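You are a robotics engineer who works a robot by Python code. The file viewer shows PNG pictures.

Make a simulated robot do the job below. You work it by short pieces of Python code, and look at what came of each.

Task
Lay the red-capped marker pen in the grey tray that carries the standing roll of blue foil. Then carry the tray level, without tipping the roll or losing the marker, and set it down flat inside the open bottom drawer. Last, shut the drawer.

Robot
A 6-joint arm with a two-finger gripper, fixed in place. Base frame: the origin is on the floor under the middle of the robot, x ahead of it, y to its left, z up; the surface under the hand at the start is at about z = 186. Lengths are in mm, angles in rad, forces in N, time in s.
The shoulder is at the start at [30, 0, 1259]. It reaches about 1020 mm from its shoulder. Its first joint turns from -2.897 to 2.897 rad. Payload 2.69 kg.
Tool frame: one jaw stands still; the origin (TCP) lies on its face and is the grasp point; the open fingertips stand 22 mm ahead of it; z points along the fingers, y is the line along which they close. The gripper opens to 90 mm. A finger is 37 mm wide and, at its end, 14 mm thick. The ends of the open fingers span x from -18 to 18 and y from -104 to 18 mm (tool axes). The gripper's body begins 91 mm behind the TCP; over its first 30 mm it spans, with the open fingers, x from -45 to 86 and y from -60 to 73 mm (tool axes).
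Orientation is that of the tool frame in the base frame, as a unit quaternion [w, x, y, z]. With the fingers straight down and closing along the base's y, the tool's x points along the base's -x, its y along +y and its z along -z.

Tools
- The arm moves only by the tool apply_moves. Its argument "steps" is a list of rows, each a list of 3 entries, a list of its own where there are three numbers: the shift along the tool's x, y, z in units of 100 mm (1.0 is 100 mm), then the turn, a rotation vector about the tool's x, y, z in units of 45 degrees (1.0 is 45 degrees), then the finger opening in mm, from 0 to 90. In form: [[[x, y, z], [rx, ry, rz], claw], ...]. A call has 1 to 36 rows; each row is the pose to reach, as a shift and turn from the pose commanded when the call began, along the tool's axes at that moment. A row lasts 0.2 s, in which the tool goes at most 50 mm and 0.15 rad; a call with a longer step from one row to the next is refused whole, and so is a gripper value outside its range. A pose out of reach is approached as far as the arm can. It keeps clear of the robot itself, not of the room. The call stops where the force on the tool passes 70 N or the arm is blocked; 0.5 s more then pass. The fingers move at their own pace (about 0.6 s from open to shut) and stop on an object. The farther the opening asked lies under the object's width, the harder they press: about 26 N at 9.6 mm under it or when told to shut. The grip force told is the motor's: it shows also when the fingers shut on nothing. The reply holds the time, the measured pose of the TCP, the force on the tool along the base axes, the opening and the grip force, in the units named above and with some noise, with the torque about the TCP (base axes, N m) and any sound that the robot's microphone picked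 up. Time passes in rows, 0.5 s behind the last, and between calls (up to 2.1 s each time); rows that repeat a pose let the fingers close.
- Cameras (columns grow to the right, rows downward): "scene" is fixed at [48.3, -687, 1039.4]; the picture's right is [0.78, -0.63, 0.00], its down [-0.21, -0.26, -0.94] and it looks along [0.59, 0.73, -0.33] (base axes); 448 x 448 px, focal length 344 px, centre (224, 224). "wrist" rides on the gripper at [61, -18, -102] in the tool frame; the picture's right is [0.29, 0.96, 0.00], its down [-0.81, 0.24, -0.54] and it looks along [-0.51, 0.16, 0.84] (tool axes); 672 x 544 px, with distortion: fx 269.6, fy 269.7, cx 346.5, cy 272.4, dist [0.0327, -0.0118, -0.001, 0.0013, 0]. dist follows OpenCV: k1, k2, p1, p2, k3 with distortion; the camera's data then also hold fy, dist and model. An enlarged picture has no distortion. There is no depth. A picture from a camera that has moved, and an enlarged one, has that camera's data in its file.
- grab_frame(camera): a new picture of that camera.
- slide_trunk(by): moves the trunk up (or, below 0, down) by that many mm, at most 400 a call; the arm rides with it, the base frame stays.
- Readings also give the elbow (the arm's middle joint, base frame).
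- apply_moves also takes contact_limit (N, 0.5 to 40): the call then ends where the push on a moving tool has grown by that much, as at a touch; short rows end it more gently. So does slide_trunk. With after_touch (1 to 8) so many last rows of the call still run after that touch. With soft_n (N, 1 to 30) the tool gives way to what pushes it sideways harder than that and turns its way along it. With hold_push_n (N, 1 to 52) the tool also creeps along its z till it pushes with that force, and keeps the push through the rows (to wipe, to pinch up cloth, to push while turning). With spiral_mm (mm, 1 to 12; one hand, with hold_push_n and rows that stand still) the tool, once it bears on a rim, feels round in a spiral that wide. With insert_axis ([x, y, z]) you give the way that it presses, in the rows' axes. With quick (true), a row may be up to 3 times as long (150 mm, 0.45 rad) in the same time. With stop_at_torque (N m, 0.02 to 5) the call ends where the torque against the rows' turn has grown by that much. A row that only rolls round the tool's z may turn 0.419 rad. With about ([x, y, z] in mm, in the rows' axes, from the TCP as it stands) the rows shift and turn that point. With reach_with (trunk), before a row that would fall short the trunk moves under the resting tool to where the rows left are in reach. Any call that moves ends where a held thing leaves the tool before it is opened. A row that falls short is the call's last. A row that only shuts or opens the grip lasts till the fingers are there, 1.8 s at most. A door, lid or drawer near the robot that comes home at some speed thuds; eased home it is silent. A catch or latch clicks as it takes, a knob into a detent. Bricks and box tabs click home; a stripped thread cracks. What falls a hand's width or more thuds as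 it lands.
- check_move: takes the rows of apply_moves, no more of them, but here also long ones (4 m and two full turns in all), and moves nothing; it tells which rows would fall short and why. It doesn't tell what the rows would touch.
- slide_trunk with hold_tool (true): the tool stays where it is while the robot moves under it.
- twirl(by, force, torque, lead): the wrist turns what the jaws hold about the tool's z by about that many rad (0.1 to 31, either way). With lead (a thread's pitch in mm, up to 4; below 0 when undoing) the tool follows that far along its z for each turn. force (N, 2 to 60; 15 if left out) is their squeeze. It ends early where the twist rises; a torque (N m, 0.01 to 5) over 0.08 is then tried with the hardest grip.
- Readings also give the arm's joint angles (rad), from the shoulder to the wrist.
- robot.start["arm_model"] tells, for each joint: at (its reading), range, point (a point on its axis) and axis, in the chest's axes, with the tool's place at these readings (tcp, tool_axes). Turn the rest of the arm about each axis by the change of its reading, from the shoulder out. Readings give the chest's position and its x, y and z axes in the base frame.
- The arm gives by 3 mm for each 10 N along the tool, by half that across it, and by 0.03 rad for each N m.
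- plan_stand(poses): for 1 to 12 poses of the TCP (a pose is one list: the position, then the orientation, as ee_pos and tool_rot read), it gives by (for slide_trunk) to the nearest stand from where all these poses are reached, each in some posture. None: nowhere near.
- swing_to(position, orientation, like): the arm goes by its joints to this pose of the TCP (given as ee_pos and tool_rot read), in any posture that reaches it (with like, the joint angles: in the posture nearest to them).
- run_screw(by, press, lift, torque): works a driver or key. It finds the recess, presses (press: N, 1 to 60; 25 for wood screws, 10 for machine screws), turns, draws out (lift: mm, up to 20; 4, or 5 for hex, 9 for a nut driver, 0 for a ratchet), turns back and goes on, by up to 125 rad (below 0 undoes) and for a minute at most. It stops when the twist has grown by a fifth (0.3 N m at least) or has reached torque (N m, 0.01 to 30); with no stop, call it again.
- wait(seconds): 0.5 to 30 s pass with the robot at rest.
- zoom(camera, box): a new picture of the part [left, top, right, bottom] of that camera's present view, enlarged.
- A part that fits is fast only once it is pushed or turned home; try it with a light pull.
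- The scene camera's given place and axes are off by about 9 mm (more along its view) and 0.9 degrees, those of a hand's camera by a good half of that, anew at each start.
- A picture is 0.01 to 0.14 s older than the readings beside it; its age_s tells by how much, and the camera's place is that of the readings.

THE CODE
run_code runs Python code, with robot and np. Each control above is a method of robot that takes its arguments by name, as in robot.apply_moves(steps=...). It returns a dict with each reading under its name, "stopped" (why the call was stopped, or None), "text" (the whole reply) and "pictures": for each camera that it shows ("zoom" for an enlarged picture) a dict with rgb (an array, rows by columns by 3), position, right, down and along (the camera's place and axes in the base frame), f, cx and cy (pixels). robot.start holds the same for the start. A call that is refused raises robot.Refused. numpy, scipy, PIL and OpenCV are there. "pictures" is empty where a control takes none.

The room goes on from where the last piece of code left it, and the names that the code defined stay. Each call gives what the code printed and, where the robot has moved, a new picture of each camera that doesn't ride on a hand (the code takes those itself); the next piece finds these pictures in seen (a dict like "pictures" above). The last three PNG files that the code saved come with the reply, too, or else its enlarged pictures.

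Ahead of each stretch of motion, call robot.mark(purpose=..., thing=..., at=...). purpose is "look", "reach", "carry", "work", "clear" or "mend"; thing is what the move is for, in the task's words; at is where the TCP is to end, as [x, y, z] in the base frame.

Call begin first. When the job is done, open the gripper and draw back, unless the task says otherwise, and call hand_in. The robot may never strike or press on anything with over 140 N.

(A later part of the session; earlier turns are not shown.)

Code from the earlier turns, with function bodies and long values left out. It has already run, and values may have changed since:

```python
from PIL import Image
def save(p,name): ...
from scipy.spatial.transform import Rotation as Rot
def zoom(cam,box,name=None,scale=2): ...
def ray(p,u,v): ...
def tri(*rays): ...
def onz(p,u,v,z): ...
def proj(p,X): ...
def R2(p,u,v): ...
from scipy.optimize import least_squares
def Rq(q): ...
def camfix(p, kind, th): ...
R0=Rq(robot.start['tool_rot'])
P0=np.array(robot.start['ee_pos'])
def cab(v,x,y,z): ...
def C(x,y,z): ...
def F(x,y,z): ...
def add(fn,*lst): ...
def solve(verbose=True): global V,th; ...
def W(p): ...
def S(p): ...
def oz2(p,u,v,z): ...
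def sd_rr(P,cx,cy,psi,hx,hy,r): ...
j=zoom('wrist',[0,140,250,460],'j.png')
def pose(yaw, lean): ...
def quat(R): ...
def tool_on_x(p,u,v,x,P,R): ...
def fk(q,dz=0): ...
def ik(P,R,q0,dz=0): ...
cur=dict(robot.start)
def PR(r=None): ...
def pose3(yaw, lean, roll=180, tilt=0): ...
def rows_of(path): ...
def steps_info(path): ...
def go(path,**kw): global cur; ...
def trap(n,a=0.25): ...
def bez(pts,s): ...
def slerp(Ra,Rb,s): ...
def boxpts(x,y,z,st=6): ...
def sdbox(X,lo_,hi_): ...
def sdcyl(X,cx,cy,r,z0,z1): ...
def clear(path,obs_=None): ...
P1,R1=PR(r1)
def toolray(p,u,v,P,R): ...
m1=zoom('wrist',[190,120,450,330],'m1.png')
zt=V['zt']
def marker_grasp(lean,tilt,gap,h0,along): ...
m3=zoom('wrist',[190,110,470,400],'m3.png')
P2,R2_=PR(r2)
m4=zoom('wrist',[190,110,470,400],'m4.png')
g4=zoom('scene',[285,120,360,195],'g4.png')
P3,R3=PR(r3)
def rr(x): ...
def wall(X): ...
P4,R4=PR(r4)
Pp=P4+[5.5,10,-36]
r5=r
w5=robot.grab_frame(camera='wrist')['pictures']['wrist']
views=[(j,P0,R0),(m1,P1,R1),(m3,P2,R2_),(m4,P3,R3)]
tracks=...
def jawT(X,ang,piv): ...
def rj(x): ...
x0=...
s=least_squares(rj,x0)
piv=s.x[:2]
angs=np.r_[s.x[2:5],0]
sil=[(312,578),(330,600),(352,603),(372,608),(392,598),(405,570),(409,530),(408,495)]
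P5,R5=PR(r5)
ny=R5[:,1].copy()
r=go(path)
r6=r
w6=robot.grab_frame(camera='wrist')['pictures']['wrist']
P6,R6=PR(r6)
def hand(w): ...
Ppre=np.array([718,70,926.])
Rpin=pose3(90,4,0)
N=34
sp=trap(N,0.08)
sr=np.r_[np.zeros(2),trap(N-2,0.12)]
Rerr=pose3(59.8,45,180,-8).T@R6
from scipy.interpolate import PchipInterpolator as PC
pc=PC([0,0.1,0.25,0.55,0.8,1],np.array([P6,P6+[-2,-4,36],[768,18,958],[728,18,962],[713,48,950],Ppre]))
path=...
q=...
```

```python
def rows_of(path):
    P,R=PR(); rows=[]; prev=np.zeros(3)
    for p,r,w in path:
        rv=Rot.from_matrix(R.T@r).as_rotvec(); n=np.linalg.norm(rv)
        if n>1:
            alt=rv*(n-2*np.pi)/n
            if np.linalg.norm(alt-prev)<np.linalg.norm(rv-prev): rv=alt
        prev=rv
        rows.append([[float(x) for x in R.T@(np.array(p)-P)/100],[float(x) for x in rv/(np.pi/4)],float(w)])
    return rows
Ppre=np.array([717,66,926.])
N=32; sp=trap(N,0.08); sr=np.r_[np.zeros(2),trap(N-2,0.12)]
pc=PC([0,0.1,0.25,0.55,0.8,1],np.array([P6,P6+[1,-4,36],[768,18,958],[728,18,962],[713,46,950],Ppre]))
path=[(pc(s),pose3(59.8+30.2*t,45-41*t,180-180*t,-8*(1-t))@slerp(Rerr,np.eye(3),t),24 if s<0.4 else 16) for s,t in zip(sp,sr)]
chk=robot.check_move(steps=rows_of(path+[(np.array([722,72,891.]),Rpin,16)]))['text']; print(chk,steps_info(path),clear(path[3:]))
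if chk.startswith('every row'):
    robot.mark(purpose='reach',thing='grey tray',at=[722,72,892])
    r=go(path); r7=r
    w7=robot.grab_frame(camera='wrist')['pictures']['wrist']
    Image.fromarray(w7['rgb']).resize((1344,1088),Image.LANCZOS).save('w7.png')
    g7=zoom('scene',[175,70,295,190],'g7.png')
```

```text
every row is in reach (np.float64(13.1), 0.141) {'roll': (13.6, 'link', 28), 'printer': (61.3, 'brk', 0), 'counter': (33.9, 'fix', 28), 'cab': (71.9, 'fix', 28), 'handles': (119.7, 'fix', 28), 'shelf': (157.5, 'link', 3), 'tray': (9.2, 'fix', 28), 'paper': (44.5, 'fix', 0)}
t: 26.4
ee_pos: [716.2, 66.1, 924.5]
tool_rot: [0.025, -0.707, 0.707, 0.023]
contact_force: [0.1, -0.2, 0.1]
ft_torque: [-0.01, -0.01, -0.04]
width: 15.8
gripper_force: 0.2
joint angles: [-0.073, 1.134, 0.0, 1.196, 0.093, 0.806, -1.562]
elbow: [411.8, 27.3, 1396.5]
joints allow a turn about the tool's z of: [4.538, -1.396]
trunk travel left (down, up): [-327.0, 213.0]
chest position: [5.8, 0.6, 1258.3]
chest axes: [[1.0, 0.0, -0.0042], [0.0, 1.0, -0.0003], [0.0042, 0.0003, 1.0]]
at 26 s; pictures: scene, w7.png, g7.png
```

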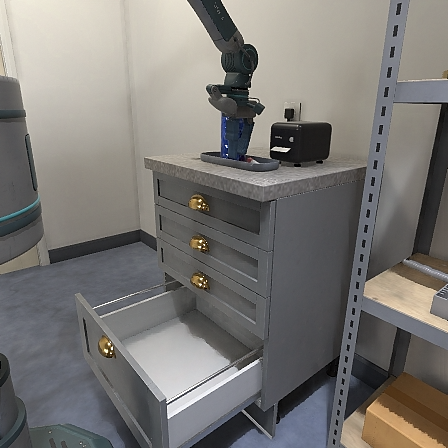

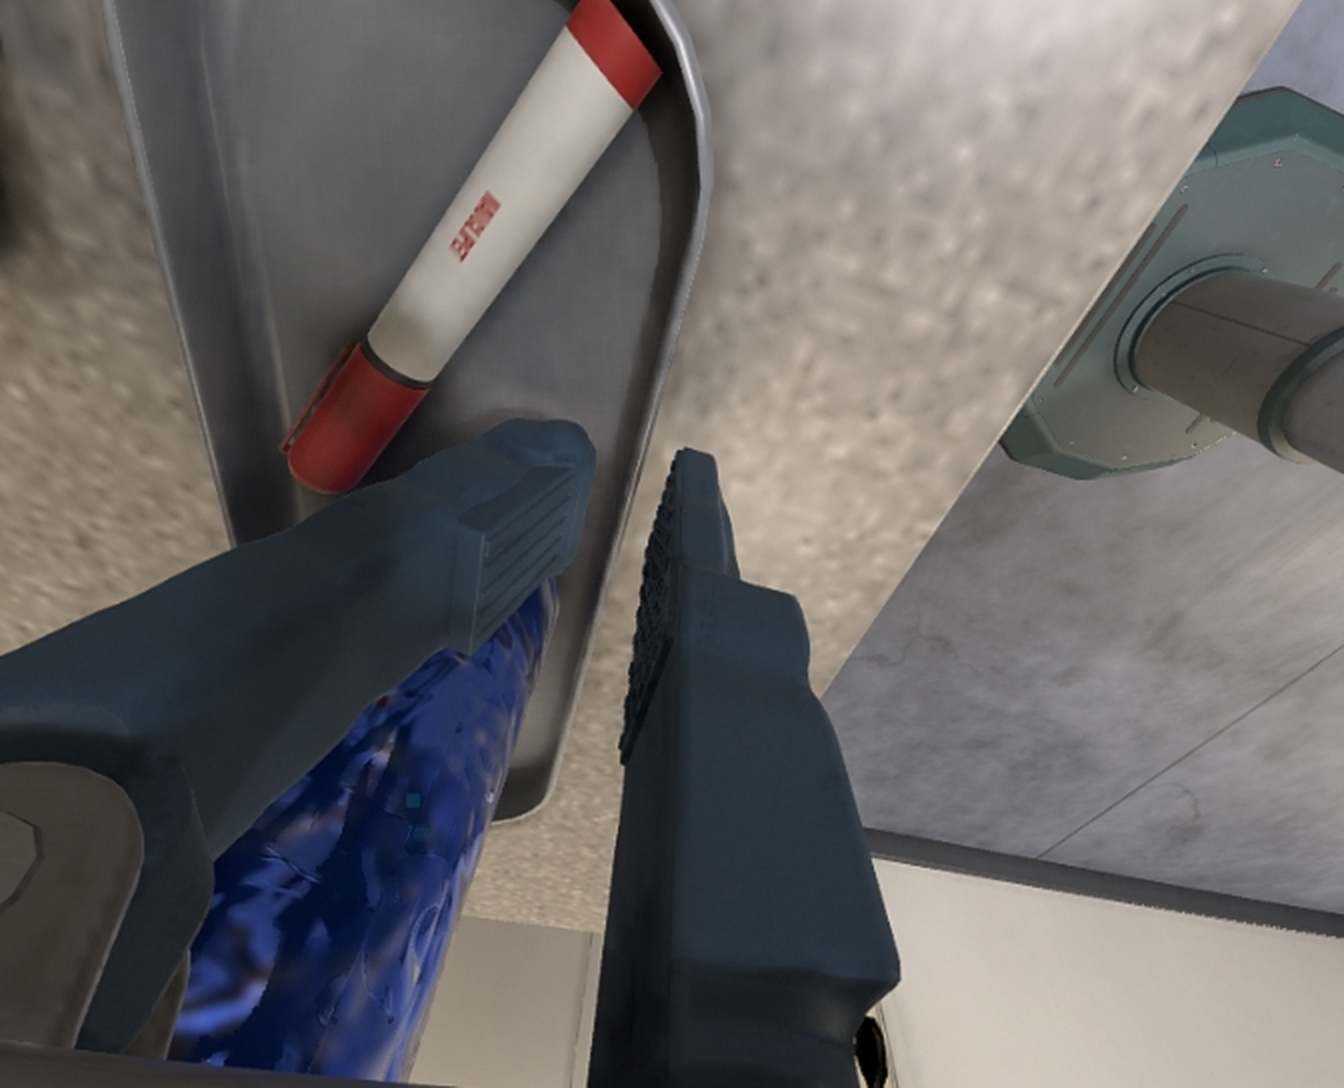

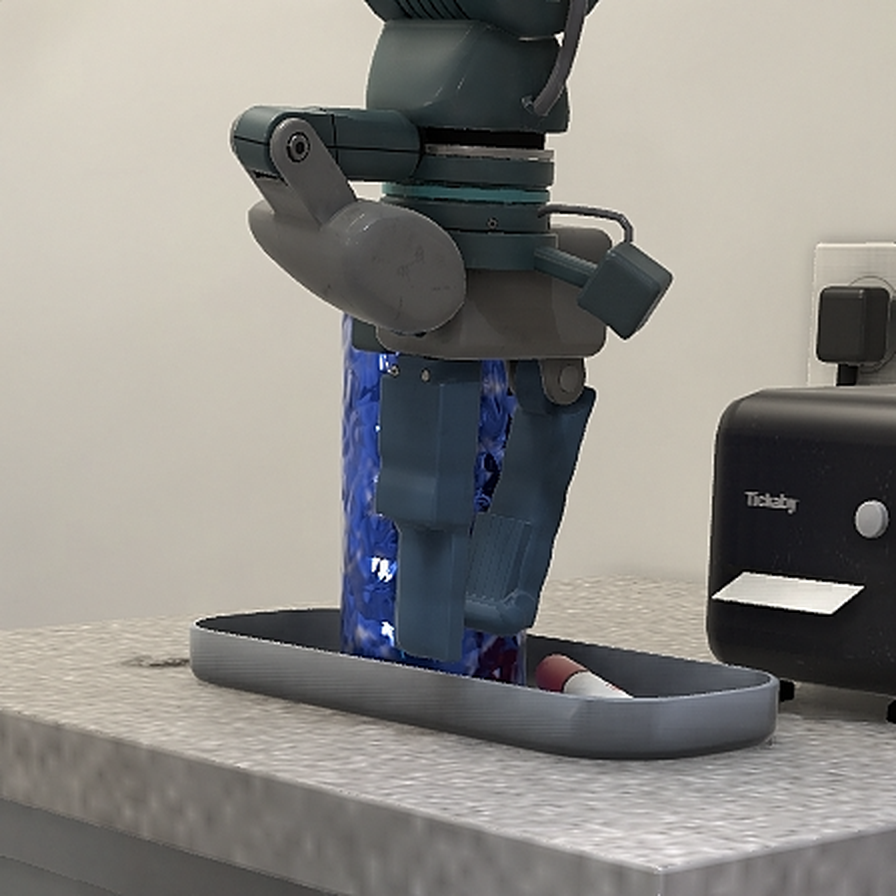

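```python
P7,R7=PR(r7)
near=[(711,215),(692,300),(668,390),(642,480),(612,580),(585,680),(556,780)]
far=[(104,20),(135,150),(175,320),(205,450),(228,540)]
for z in (892,894.4): 
    print(z,np.array([oz2(W(w7),u,v,z)[:2] for u,v in near]).T, np.array([oz2(W(w7),u,v,z)[:2] for u,v in far]).T)
print('counter edge',np.array([oz2(W(w7),u,v,zt)[:2] for u,v in [(1302,0),(1060,350),(825,692)]]))
print('base',[oz2(W(w7),u,v,z).round(0) for u,v in [(1003,455),(1080,480),(1282,88),(1040,400)] for z in (50,150)])
print('tip in scene',proj(S(g7),P7+R7@[15.6,11,22])*2,proj(S(g7),P7+R7@[-15.6,11,22])*2,proj(S(g7),P7+R7@[15.6,1,22])*2)
print(R7)
m7=zoom('wrist',[220,150,420,400],'m7.png')
```

```text
892 [[720.52 719.64 719.43 719.68 720.32 720.09 720.56]
 [  4.96  21.41  42.67  69.03 106.43 155.71 224.  ]] [[831.95 831.54 831.8  832.46 832.39]
 [  8.23  27.79  60.83  95.14 125.71]]
894.4 [[720.6  719.74 719.53 719.77 720.41 720.18 720.64]
 [  4.78  20.93  41.8   67.67 104.39 152.76 219.79]] [[829.98 829.58 829.84 830.48 830.41]
 [  7.99  27.19  59.62  93.3  123.31]]
counter edge [[619.17 -61.27]
 [619.6    9.62]
 [619.06 159.21]]
base [array([ 27., 284.,  50.]), array([ 98., 254., 150.]), array([-149.,  288.,   50.]), array([-59., 258., 150.]), array([   4., -288.,   50.]), array([  78., -259.,  150.]), array([ 31., 171.,  50.]), array([102., 153., 150.])]
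tip in scene [440.2  666.05] [388.51 651.51] [459.58 663.75]
[[ 0.   -1.    0.  ]
 [-1.    0.    0.07]
 [-0.07 -0.   -1.  ]]
at 26 s; pictures: m7.png
```

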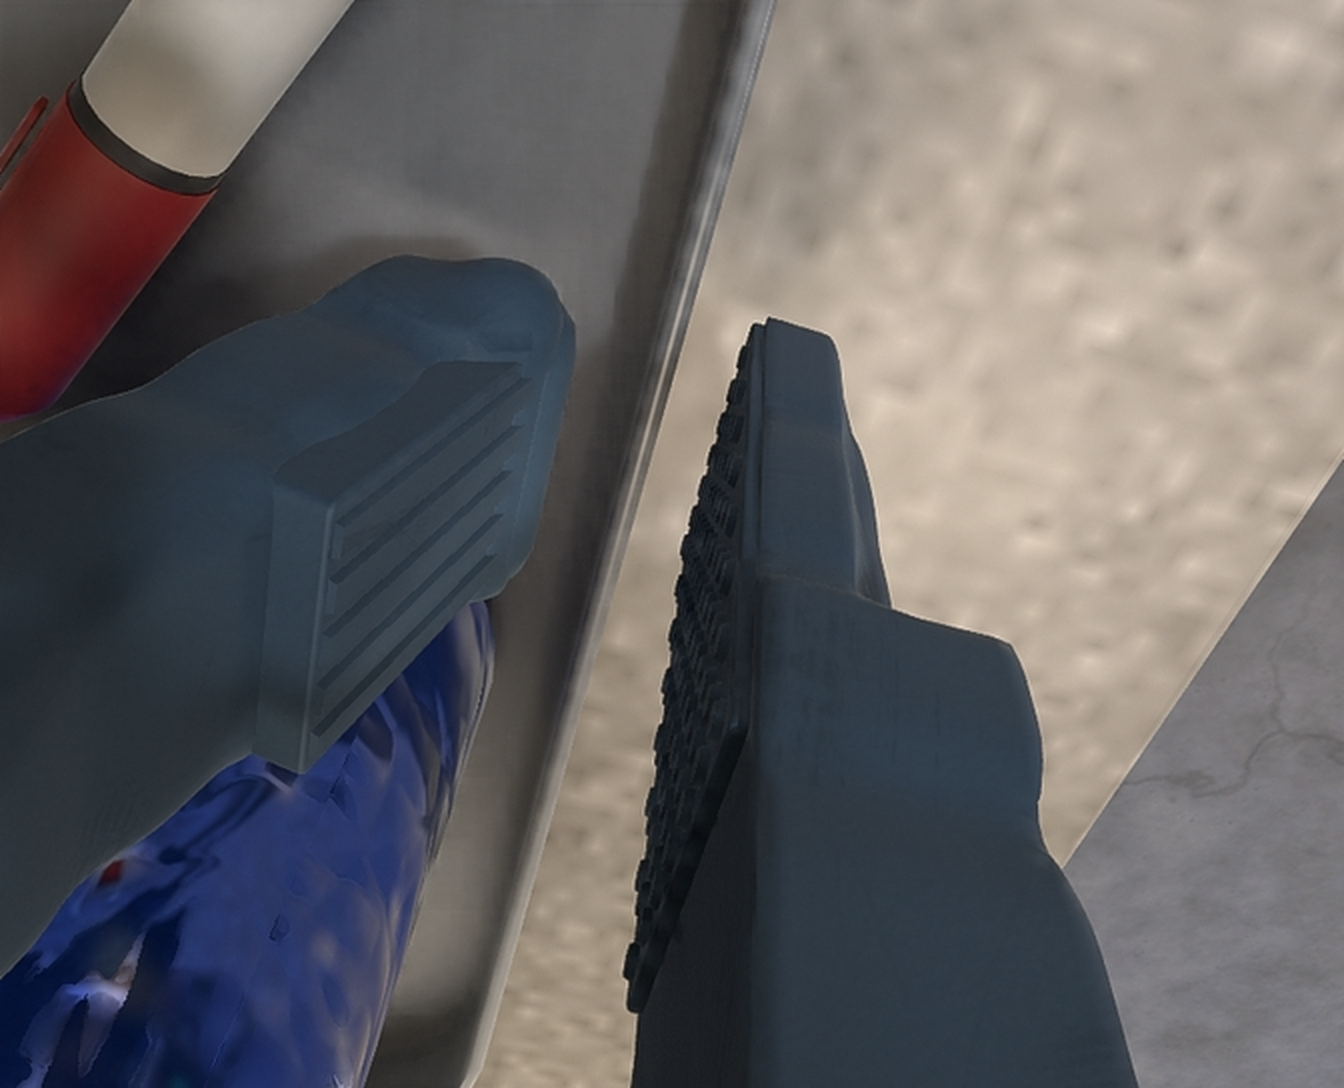

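```python
Pq=np.array([718.8,73,892.0])
path=[(bez([P7,P7+[0.5,3,-18],Pq],s),R7,16) for s in trap(10,0.35)]
r=go(path,contact_limit=3); r8=r
m8=zoom('wrist',[220,150,420,400],'m8.png')
g8=zoom('scene',[200,115,280,195],'g8.png')
w8=robot.grab_frame(camera='wrist')['pictures']['wrist']
Image.fromarray(w8['rgb']).resize((1344,1088),Image.LANCZOS).save('w8.png')
```

```text
t: 28.8
ee_pos: [718.9, 73.1, 892.9]
tool_rot: [0.023, -0.707, 0.707, 0.023]
contact_force: [0.8, -0.6, -0.2]
ft_torque: [0.01, 0.01, 0.0]
width: 15.8
gripper_force: 0.1
joint angles: [-0.084, 1.201, 0.0, 1.148, 0.094, 0.785, -1.553]
elbow: [418.7, 31.6, 1369.7]
joints allow a turn about the tool's z of: [4.538, -1.396]
trunk travel left (down, up): [-327.0, 213.0]
chest position: [5.9, 0.7, 1258.4]
chest axes: [[1.0, 0.0, -0.0043], [0.0, 1.0, -0.0003], [0.0043, 0.0003, 1.0]]
at 29 s; pictures: scene, m8.png, g8.png, w8.png
```

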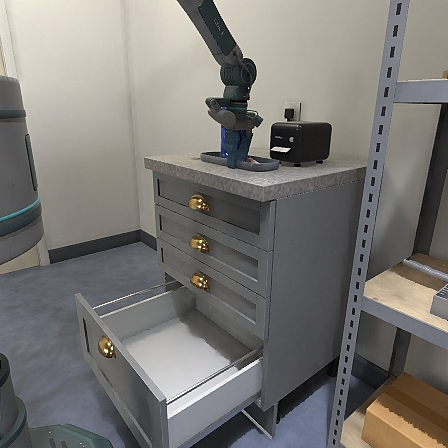

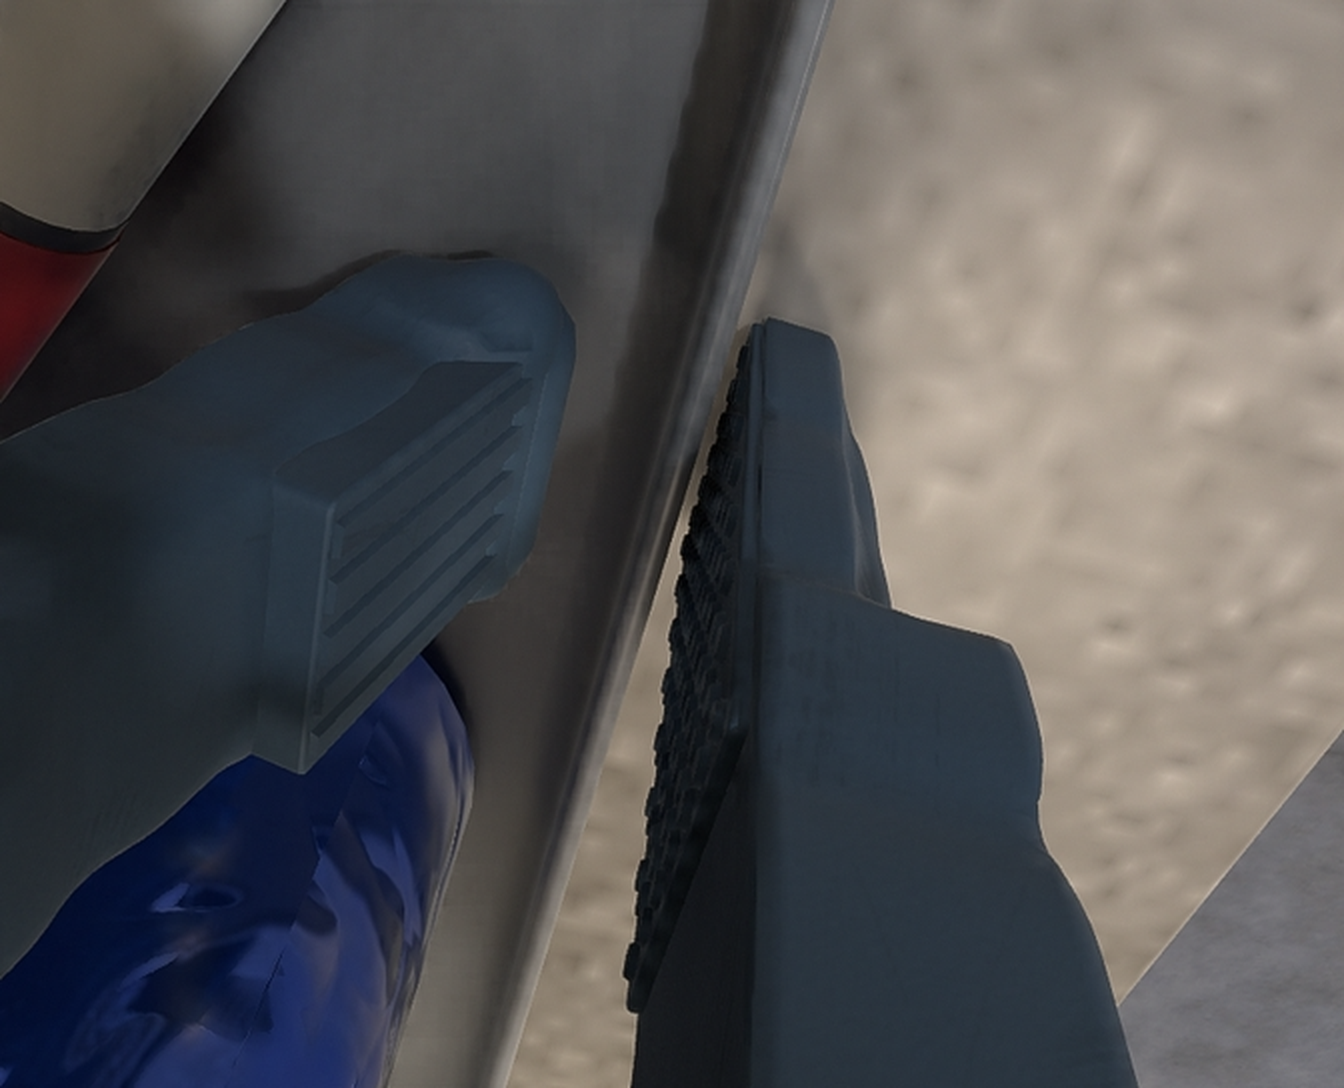

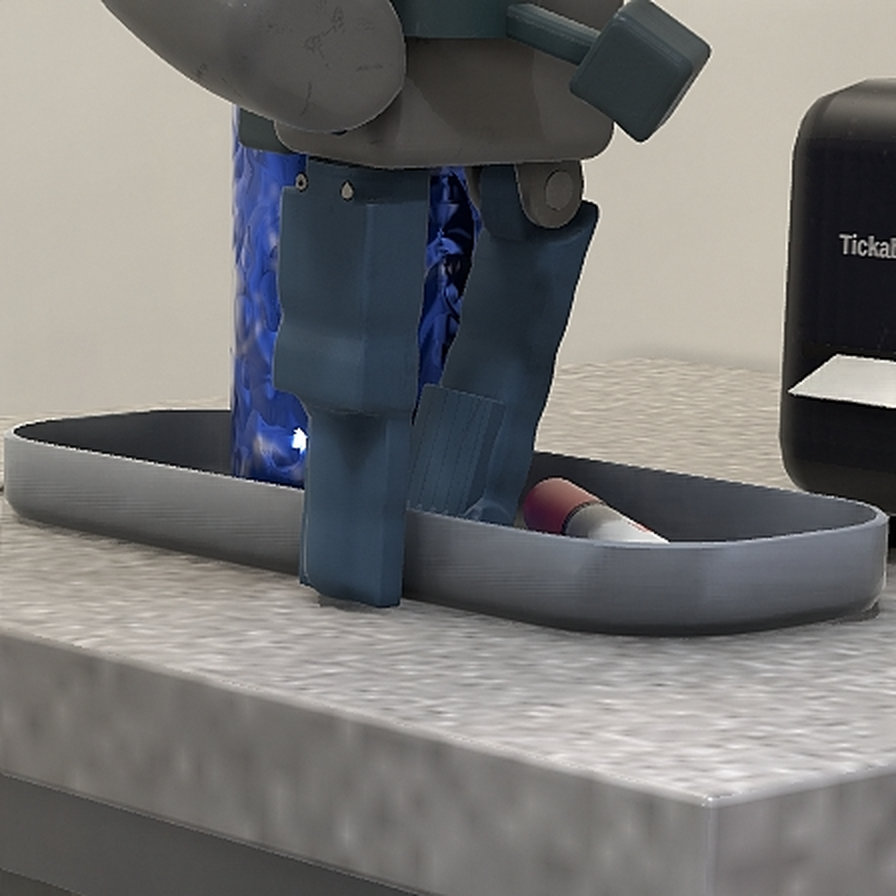

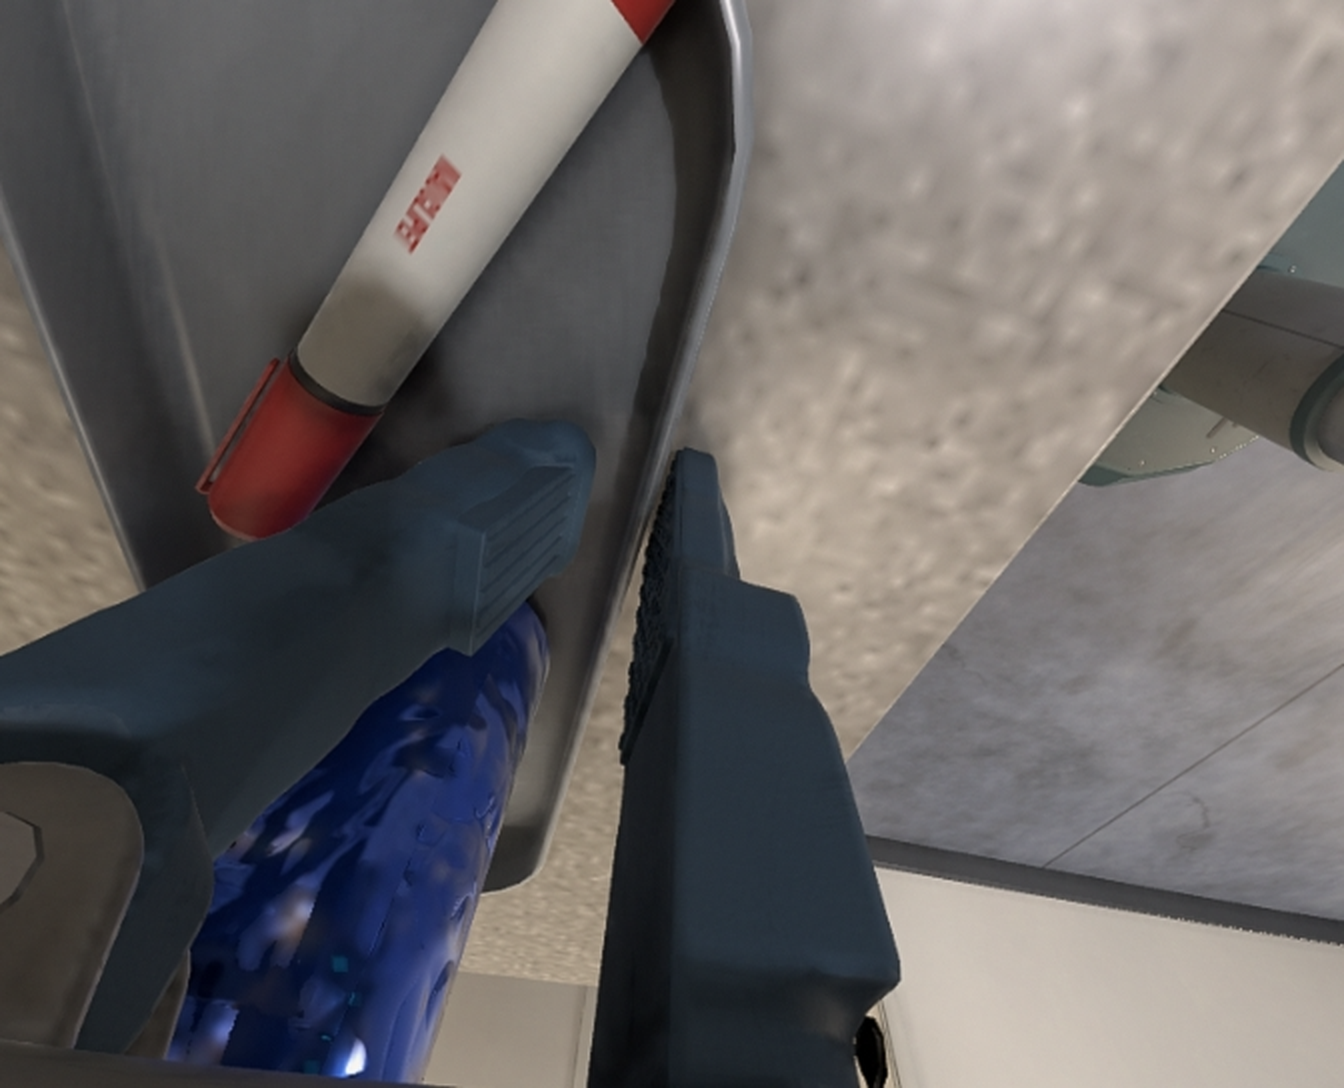

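```python
P8,R8=PR(r8)
r=go([(P8+[0.5,0,-0.8],R8,16),(P8+[0.9,0,-1.6],R8,16)],contact_limit=2.5)
P,R=PR()
r=go([(P,R,0),(P,R,0),(P,R,0)]); r9=r
m9=zoom('wrist',[220,150,420,400],'m9.png')
g9=zoom('scene',[200,115,280,195],'g9.png')
w9=robot.grab_frame(camera='wrist')['pictures']['wrist']
Image.fromarray(w9['rgb']).resize((1344,1088),Image.LANCZOS).save('w9.png')
```

```text
t: 29.8
ee_pos: [719.1, 73.0, 892.7]
tool_rot: [0.023, -0.707, 0.707, 0.023]
contact_force: [1.8, -0.4, 1.9]
ft_torque: [-0.05, -0.01, 0.0]
width: 15.8
gripper_force: 0.0
joint angles: [-0.084, 1.201, 0.0, 1.147, 0.094, 0.785, -1.553]
elbow: [420.5, 29.7, 1367.0]
joints allow a turn about the tool's z of: [4.538, -1.396]
trunk travel left (down, up): [-327.0, 213.0]
chest position: [5.8, 0.7, 1258.4]
chest axes: [[1.0, 0.0, -0.0042], [0.0, 1.0, -0.0003], [0.0042, 0.0003, 1.0]]
stopped in row 2: the force on the tool changed by as much as was asked; the commanded pose now lies on the row's line, as far along as the tool got
t: 30.8
ee_pos: [719.3, 73.0, 892.6]
tool_rot: [0.021, -0.705, 0.708, 0.026]
contact_force: [2.2, -0.1, 1.4]
mean force: [1.24, -0.43, 1.3]
ft_torque: [-0.03, 0.16, -0.12]
width: 3.4
gripper_force: 24.0
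joint angles: [-0.084, 1.204, 0.0, 1.14, 0.091, 0.794, -1.546]
elbow: [420.5, 29.7, 1367.0]
joints allow a turn about the tool's z of: [4.538, -1.396]
trunk travel left (down, up): [-327.0, 213.0]
chest position: [6.0, 0.7, 1258.4]
chest axes: [[1.0, 0.0, -0.0044], [0.0, 1.0, -0.0003], [0.0044, 0.0003, 1.0]]
at 31 s; pictures: scene, m9.png, g9.png, w9.png
```

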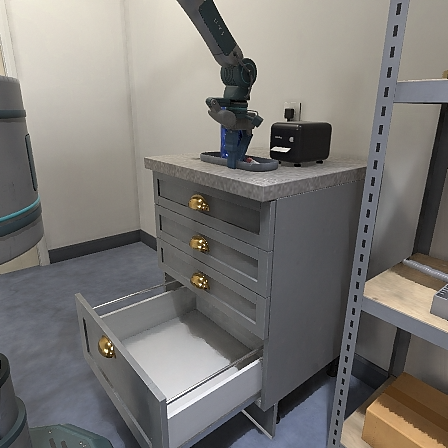

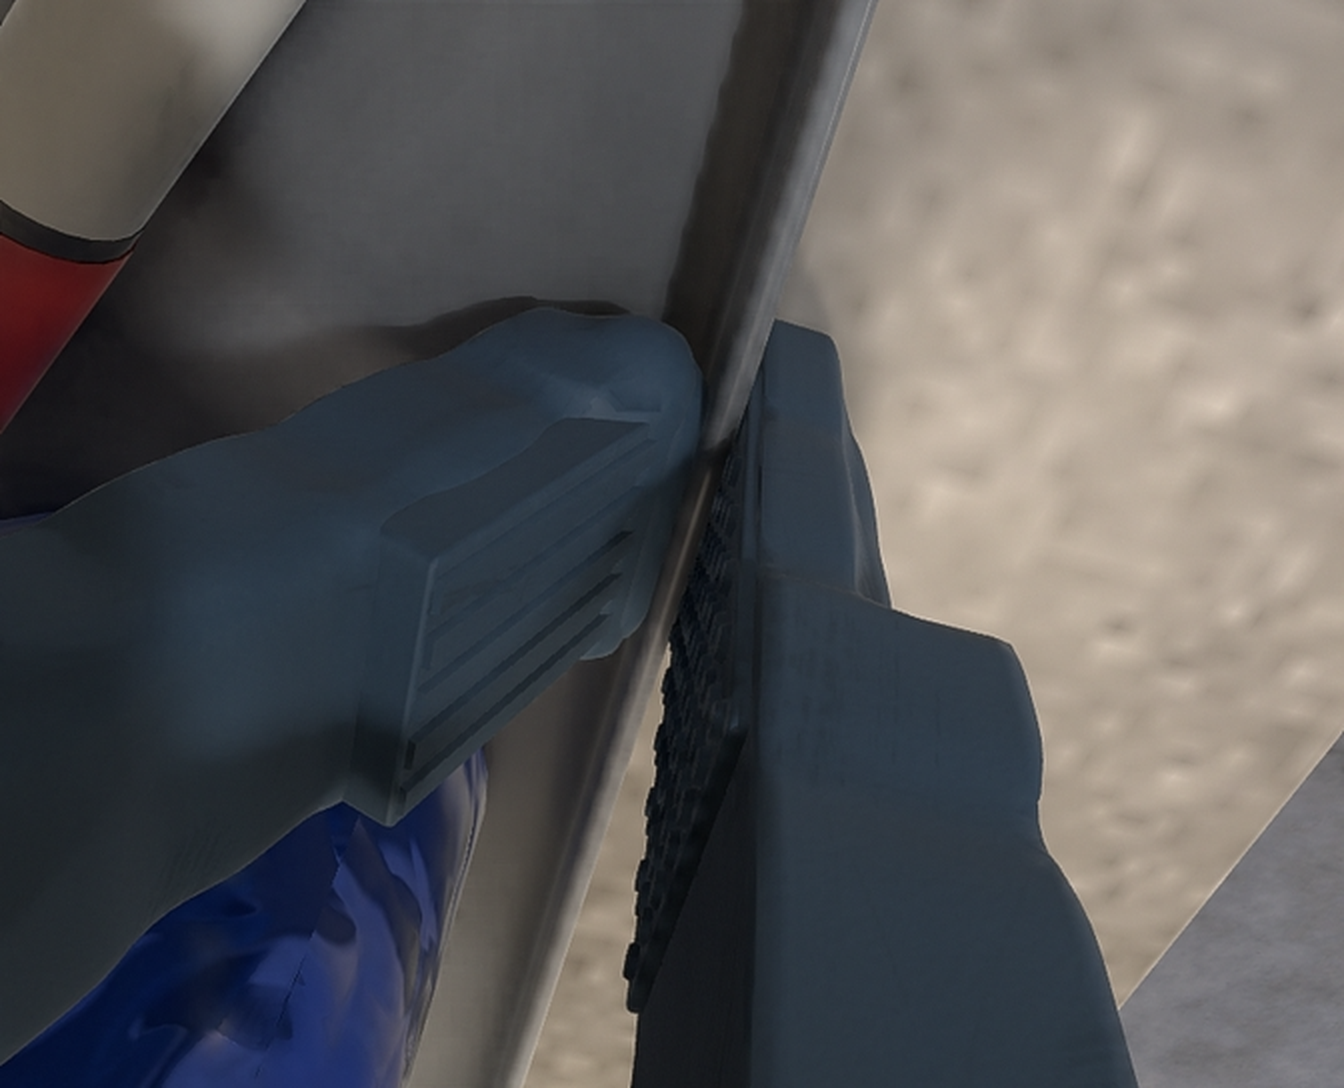

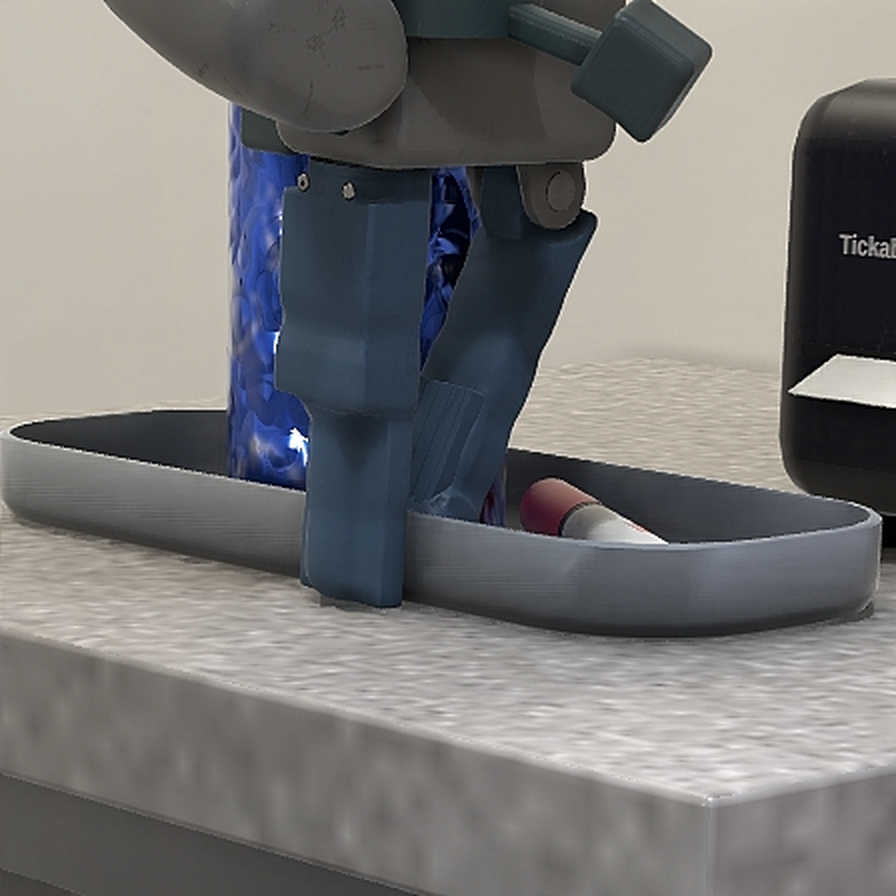

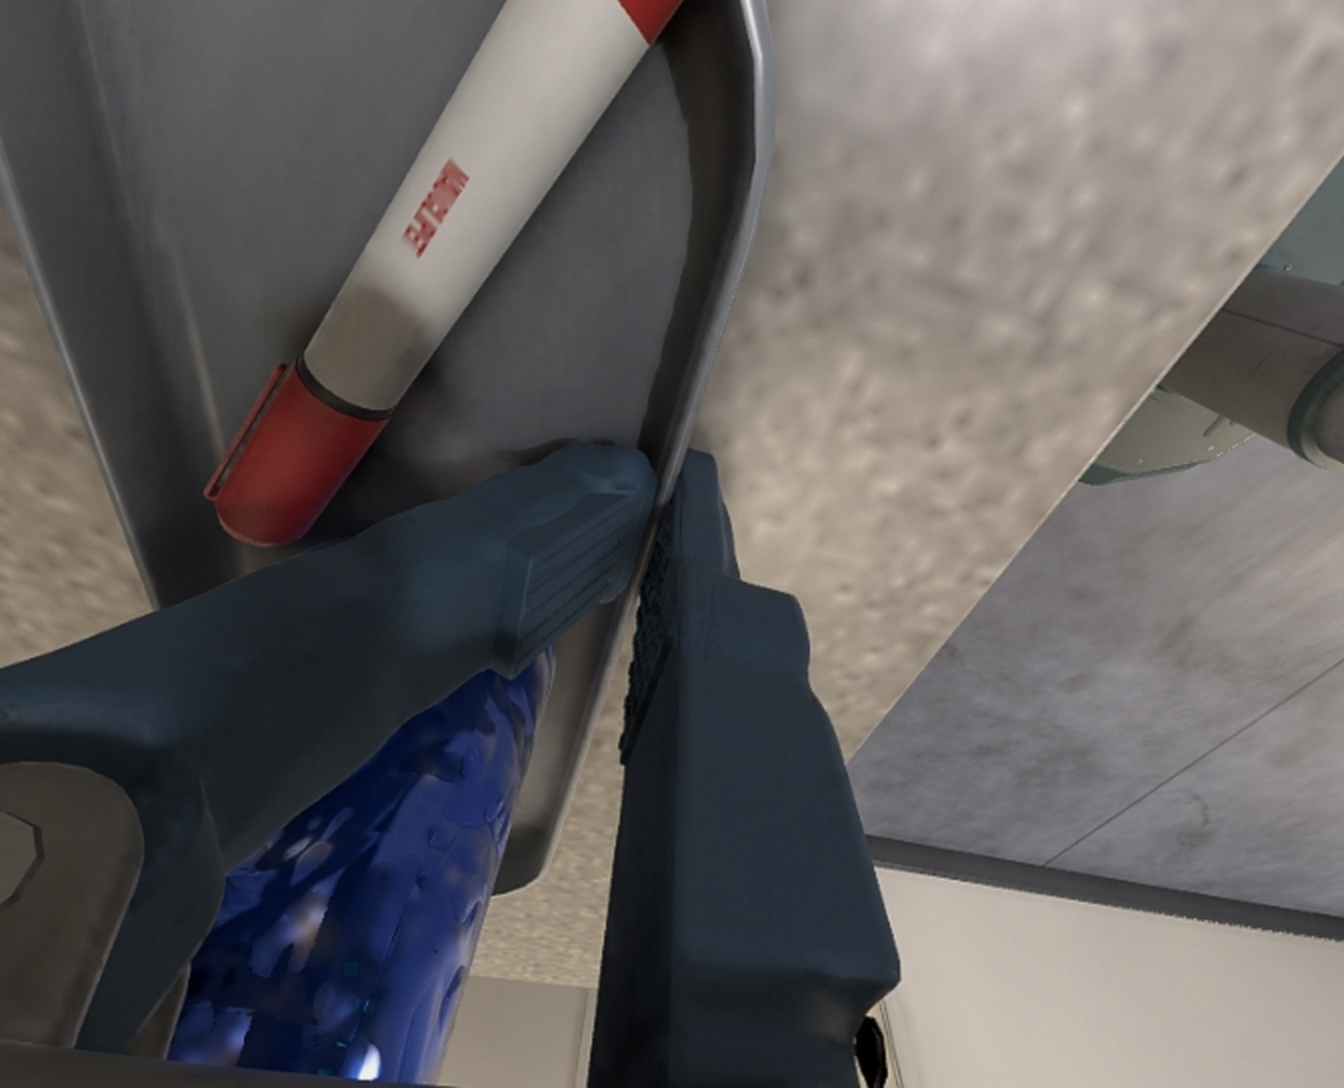

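```python
P9,R9=PR(r9)
ga=zoom('scene',[190,85,300,195])
robot.mark(purpose='carry',thing='grey tray',at=[475,130,210])
path=[(P9+np.array([0,0,15])*s,R9,0) for s in trap(6,0.5)]
r=go(path); r10=r
g10=zoom('scene',[190,85,300,195],'g10.png')
w10=robot.grab_frame(camera='wrist')['pictures']['wrist']
Image.fromarray(w10['rgb']).resize((1344,1088),Image.LANCZOS).save('w10.png')
m10=zoom('wrist',[220,150,420,400],'m10.png')
```

```text
t: 32.4
ee_pos: [718.4, 72.2, 907.0]
tool_rot: [-0.022, 0.708, -0.706, -0.025]
contact_force: [-0.4, 0.3, -9.2]
ft_torque: [-0.28, 0.41, -0.03]
width: 4.8
gripper_force: 24.6
joint angles: [-0.084, 1.169, 0.0, 1.168, 0.091, 0.799, -1.553]
elbow: [416.0, 30.2, 1381.8]
joints allow a turn about the tool's z of: [4.538, -1.396]
trunk travel left (down, up): [-327.0, 213.0]
chest position: [6.0, 0.4, 1257.9]
chest axes: [[1.0, 0.0, -0.0052], [0.0, 1.0, -0.0004], [0.0052, 0.0004, 1.0]]
at 32 s; pictures: scene, g10.png, w10.png, m10.png
```

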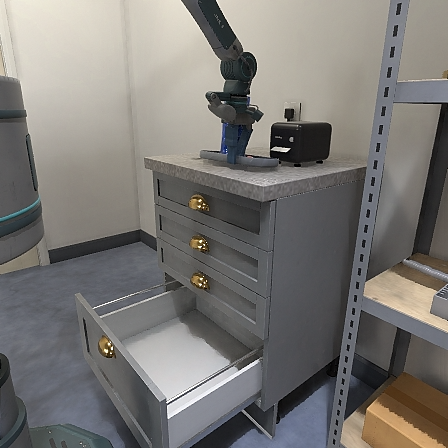

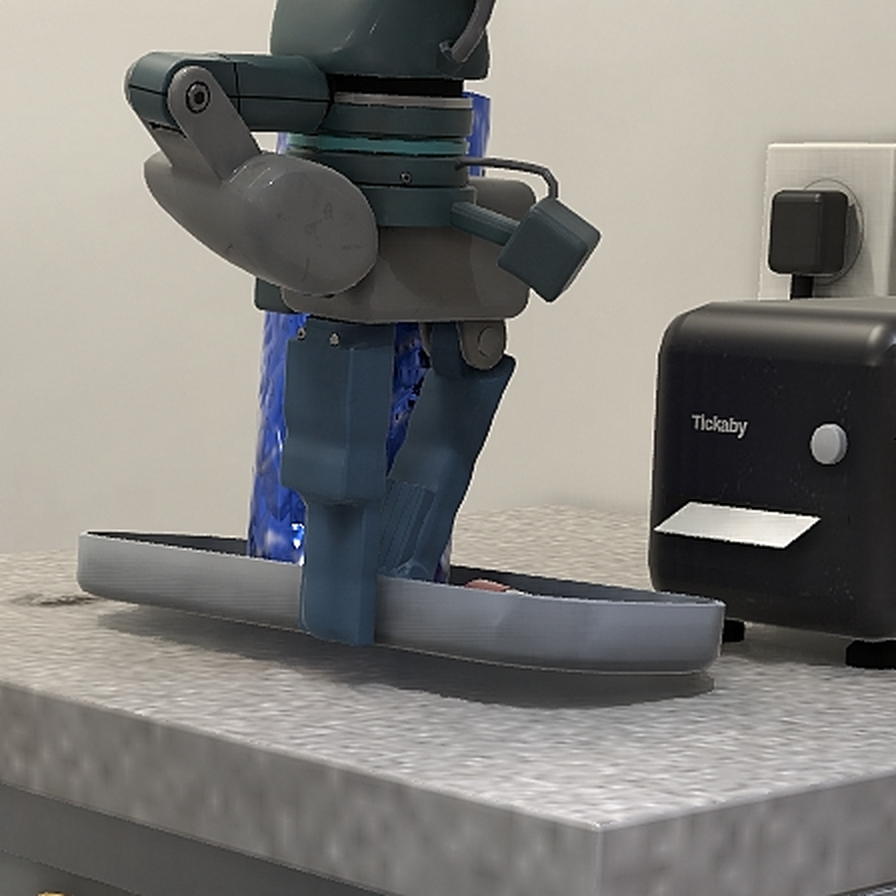

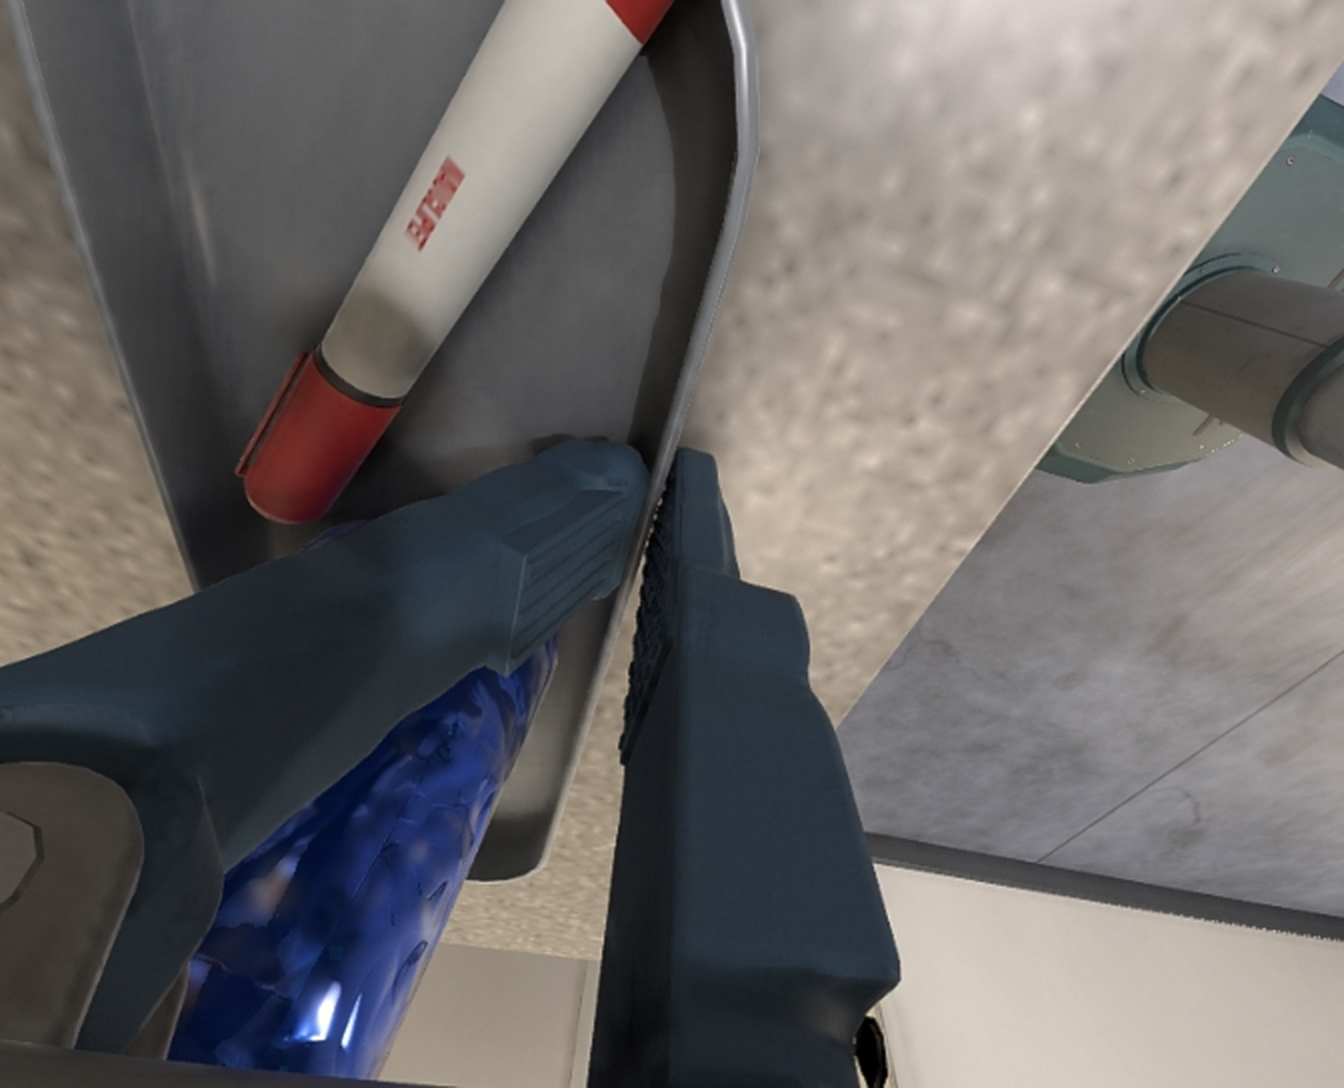

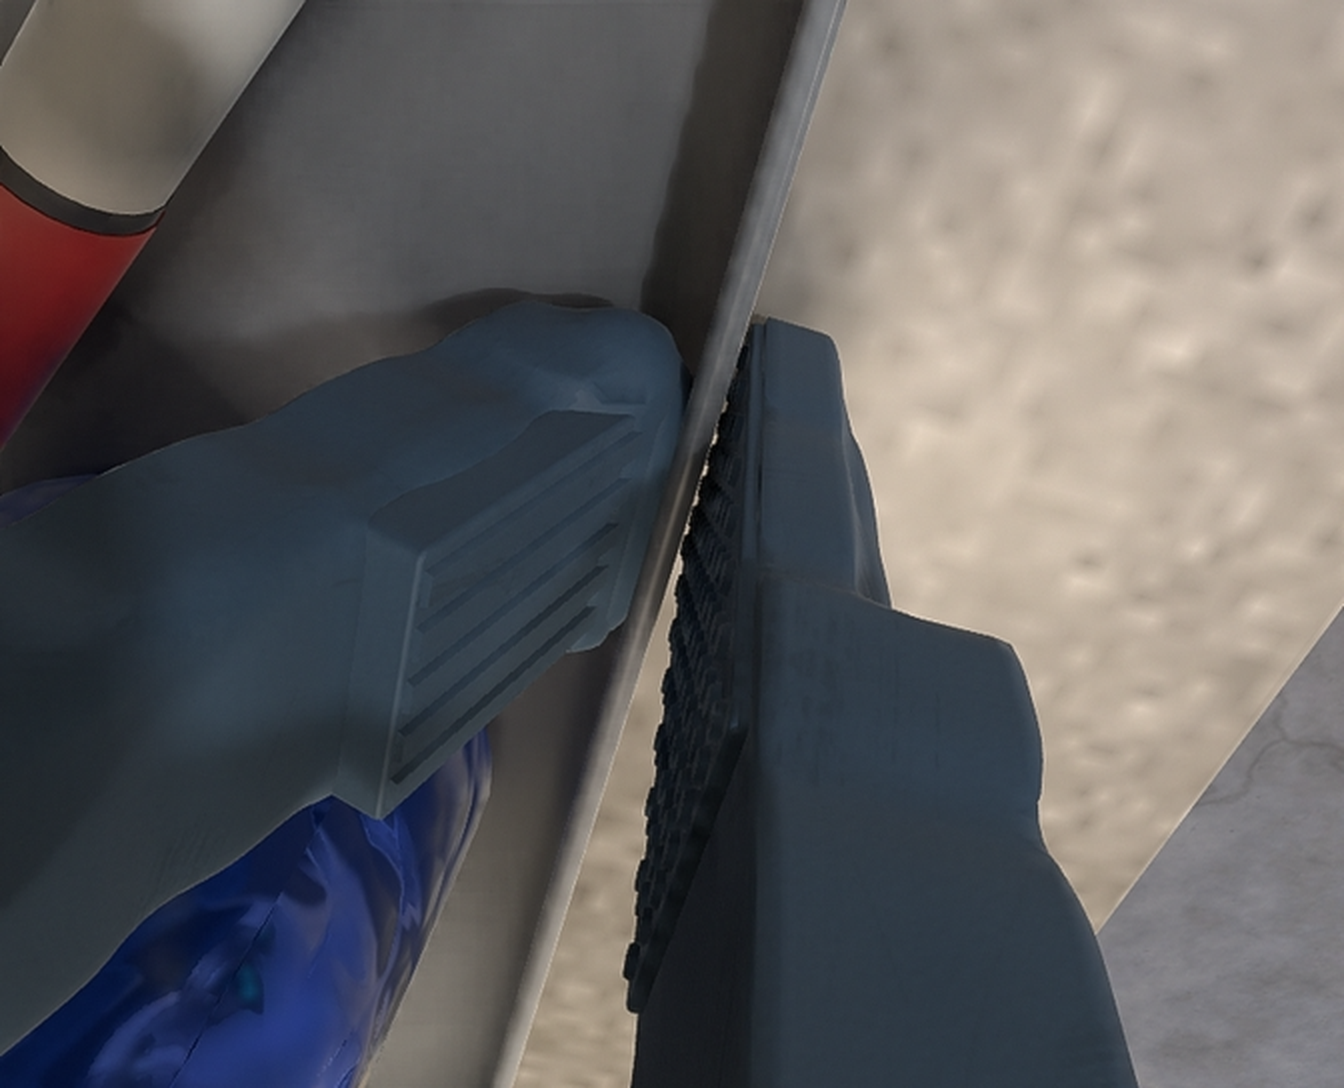

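```python
P10,R10=PR(r10)
g11=zoom('scene',[195,125,245,180],'g11.png')
g12=zoom('scene',[235,130,290,185],'g12.png')
Image.fromarray(ga['rgb']).resize((896,896),Image.LANCZOS).save('ga.png')
print(robot.grab_frame(camera='scene')['text'])
```

```text
taken
at 32 s; pictures: g11.png, g12.png, ga.png
```

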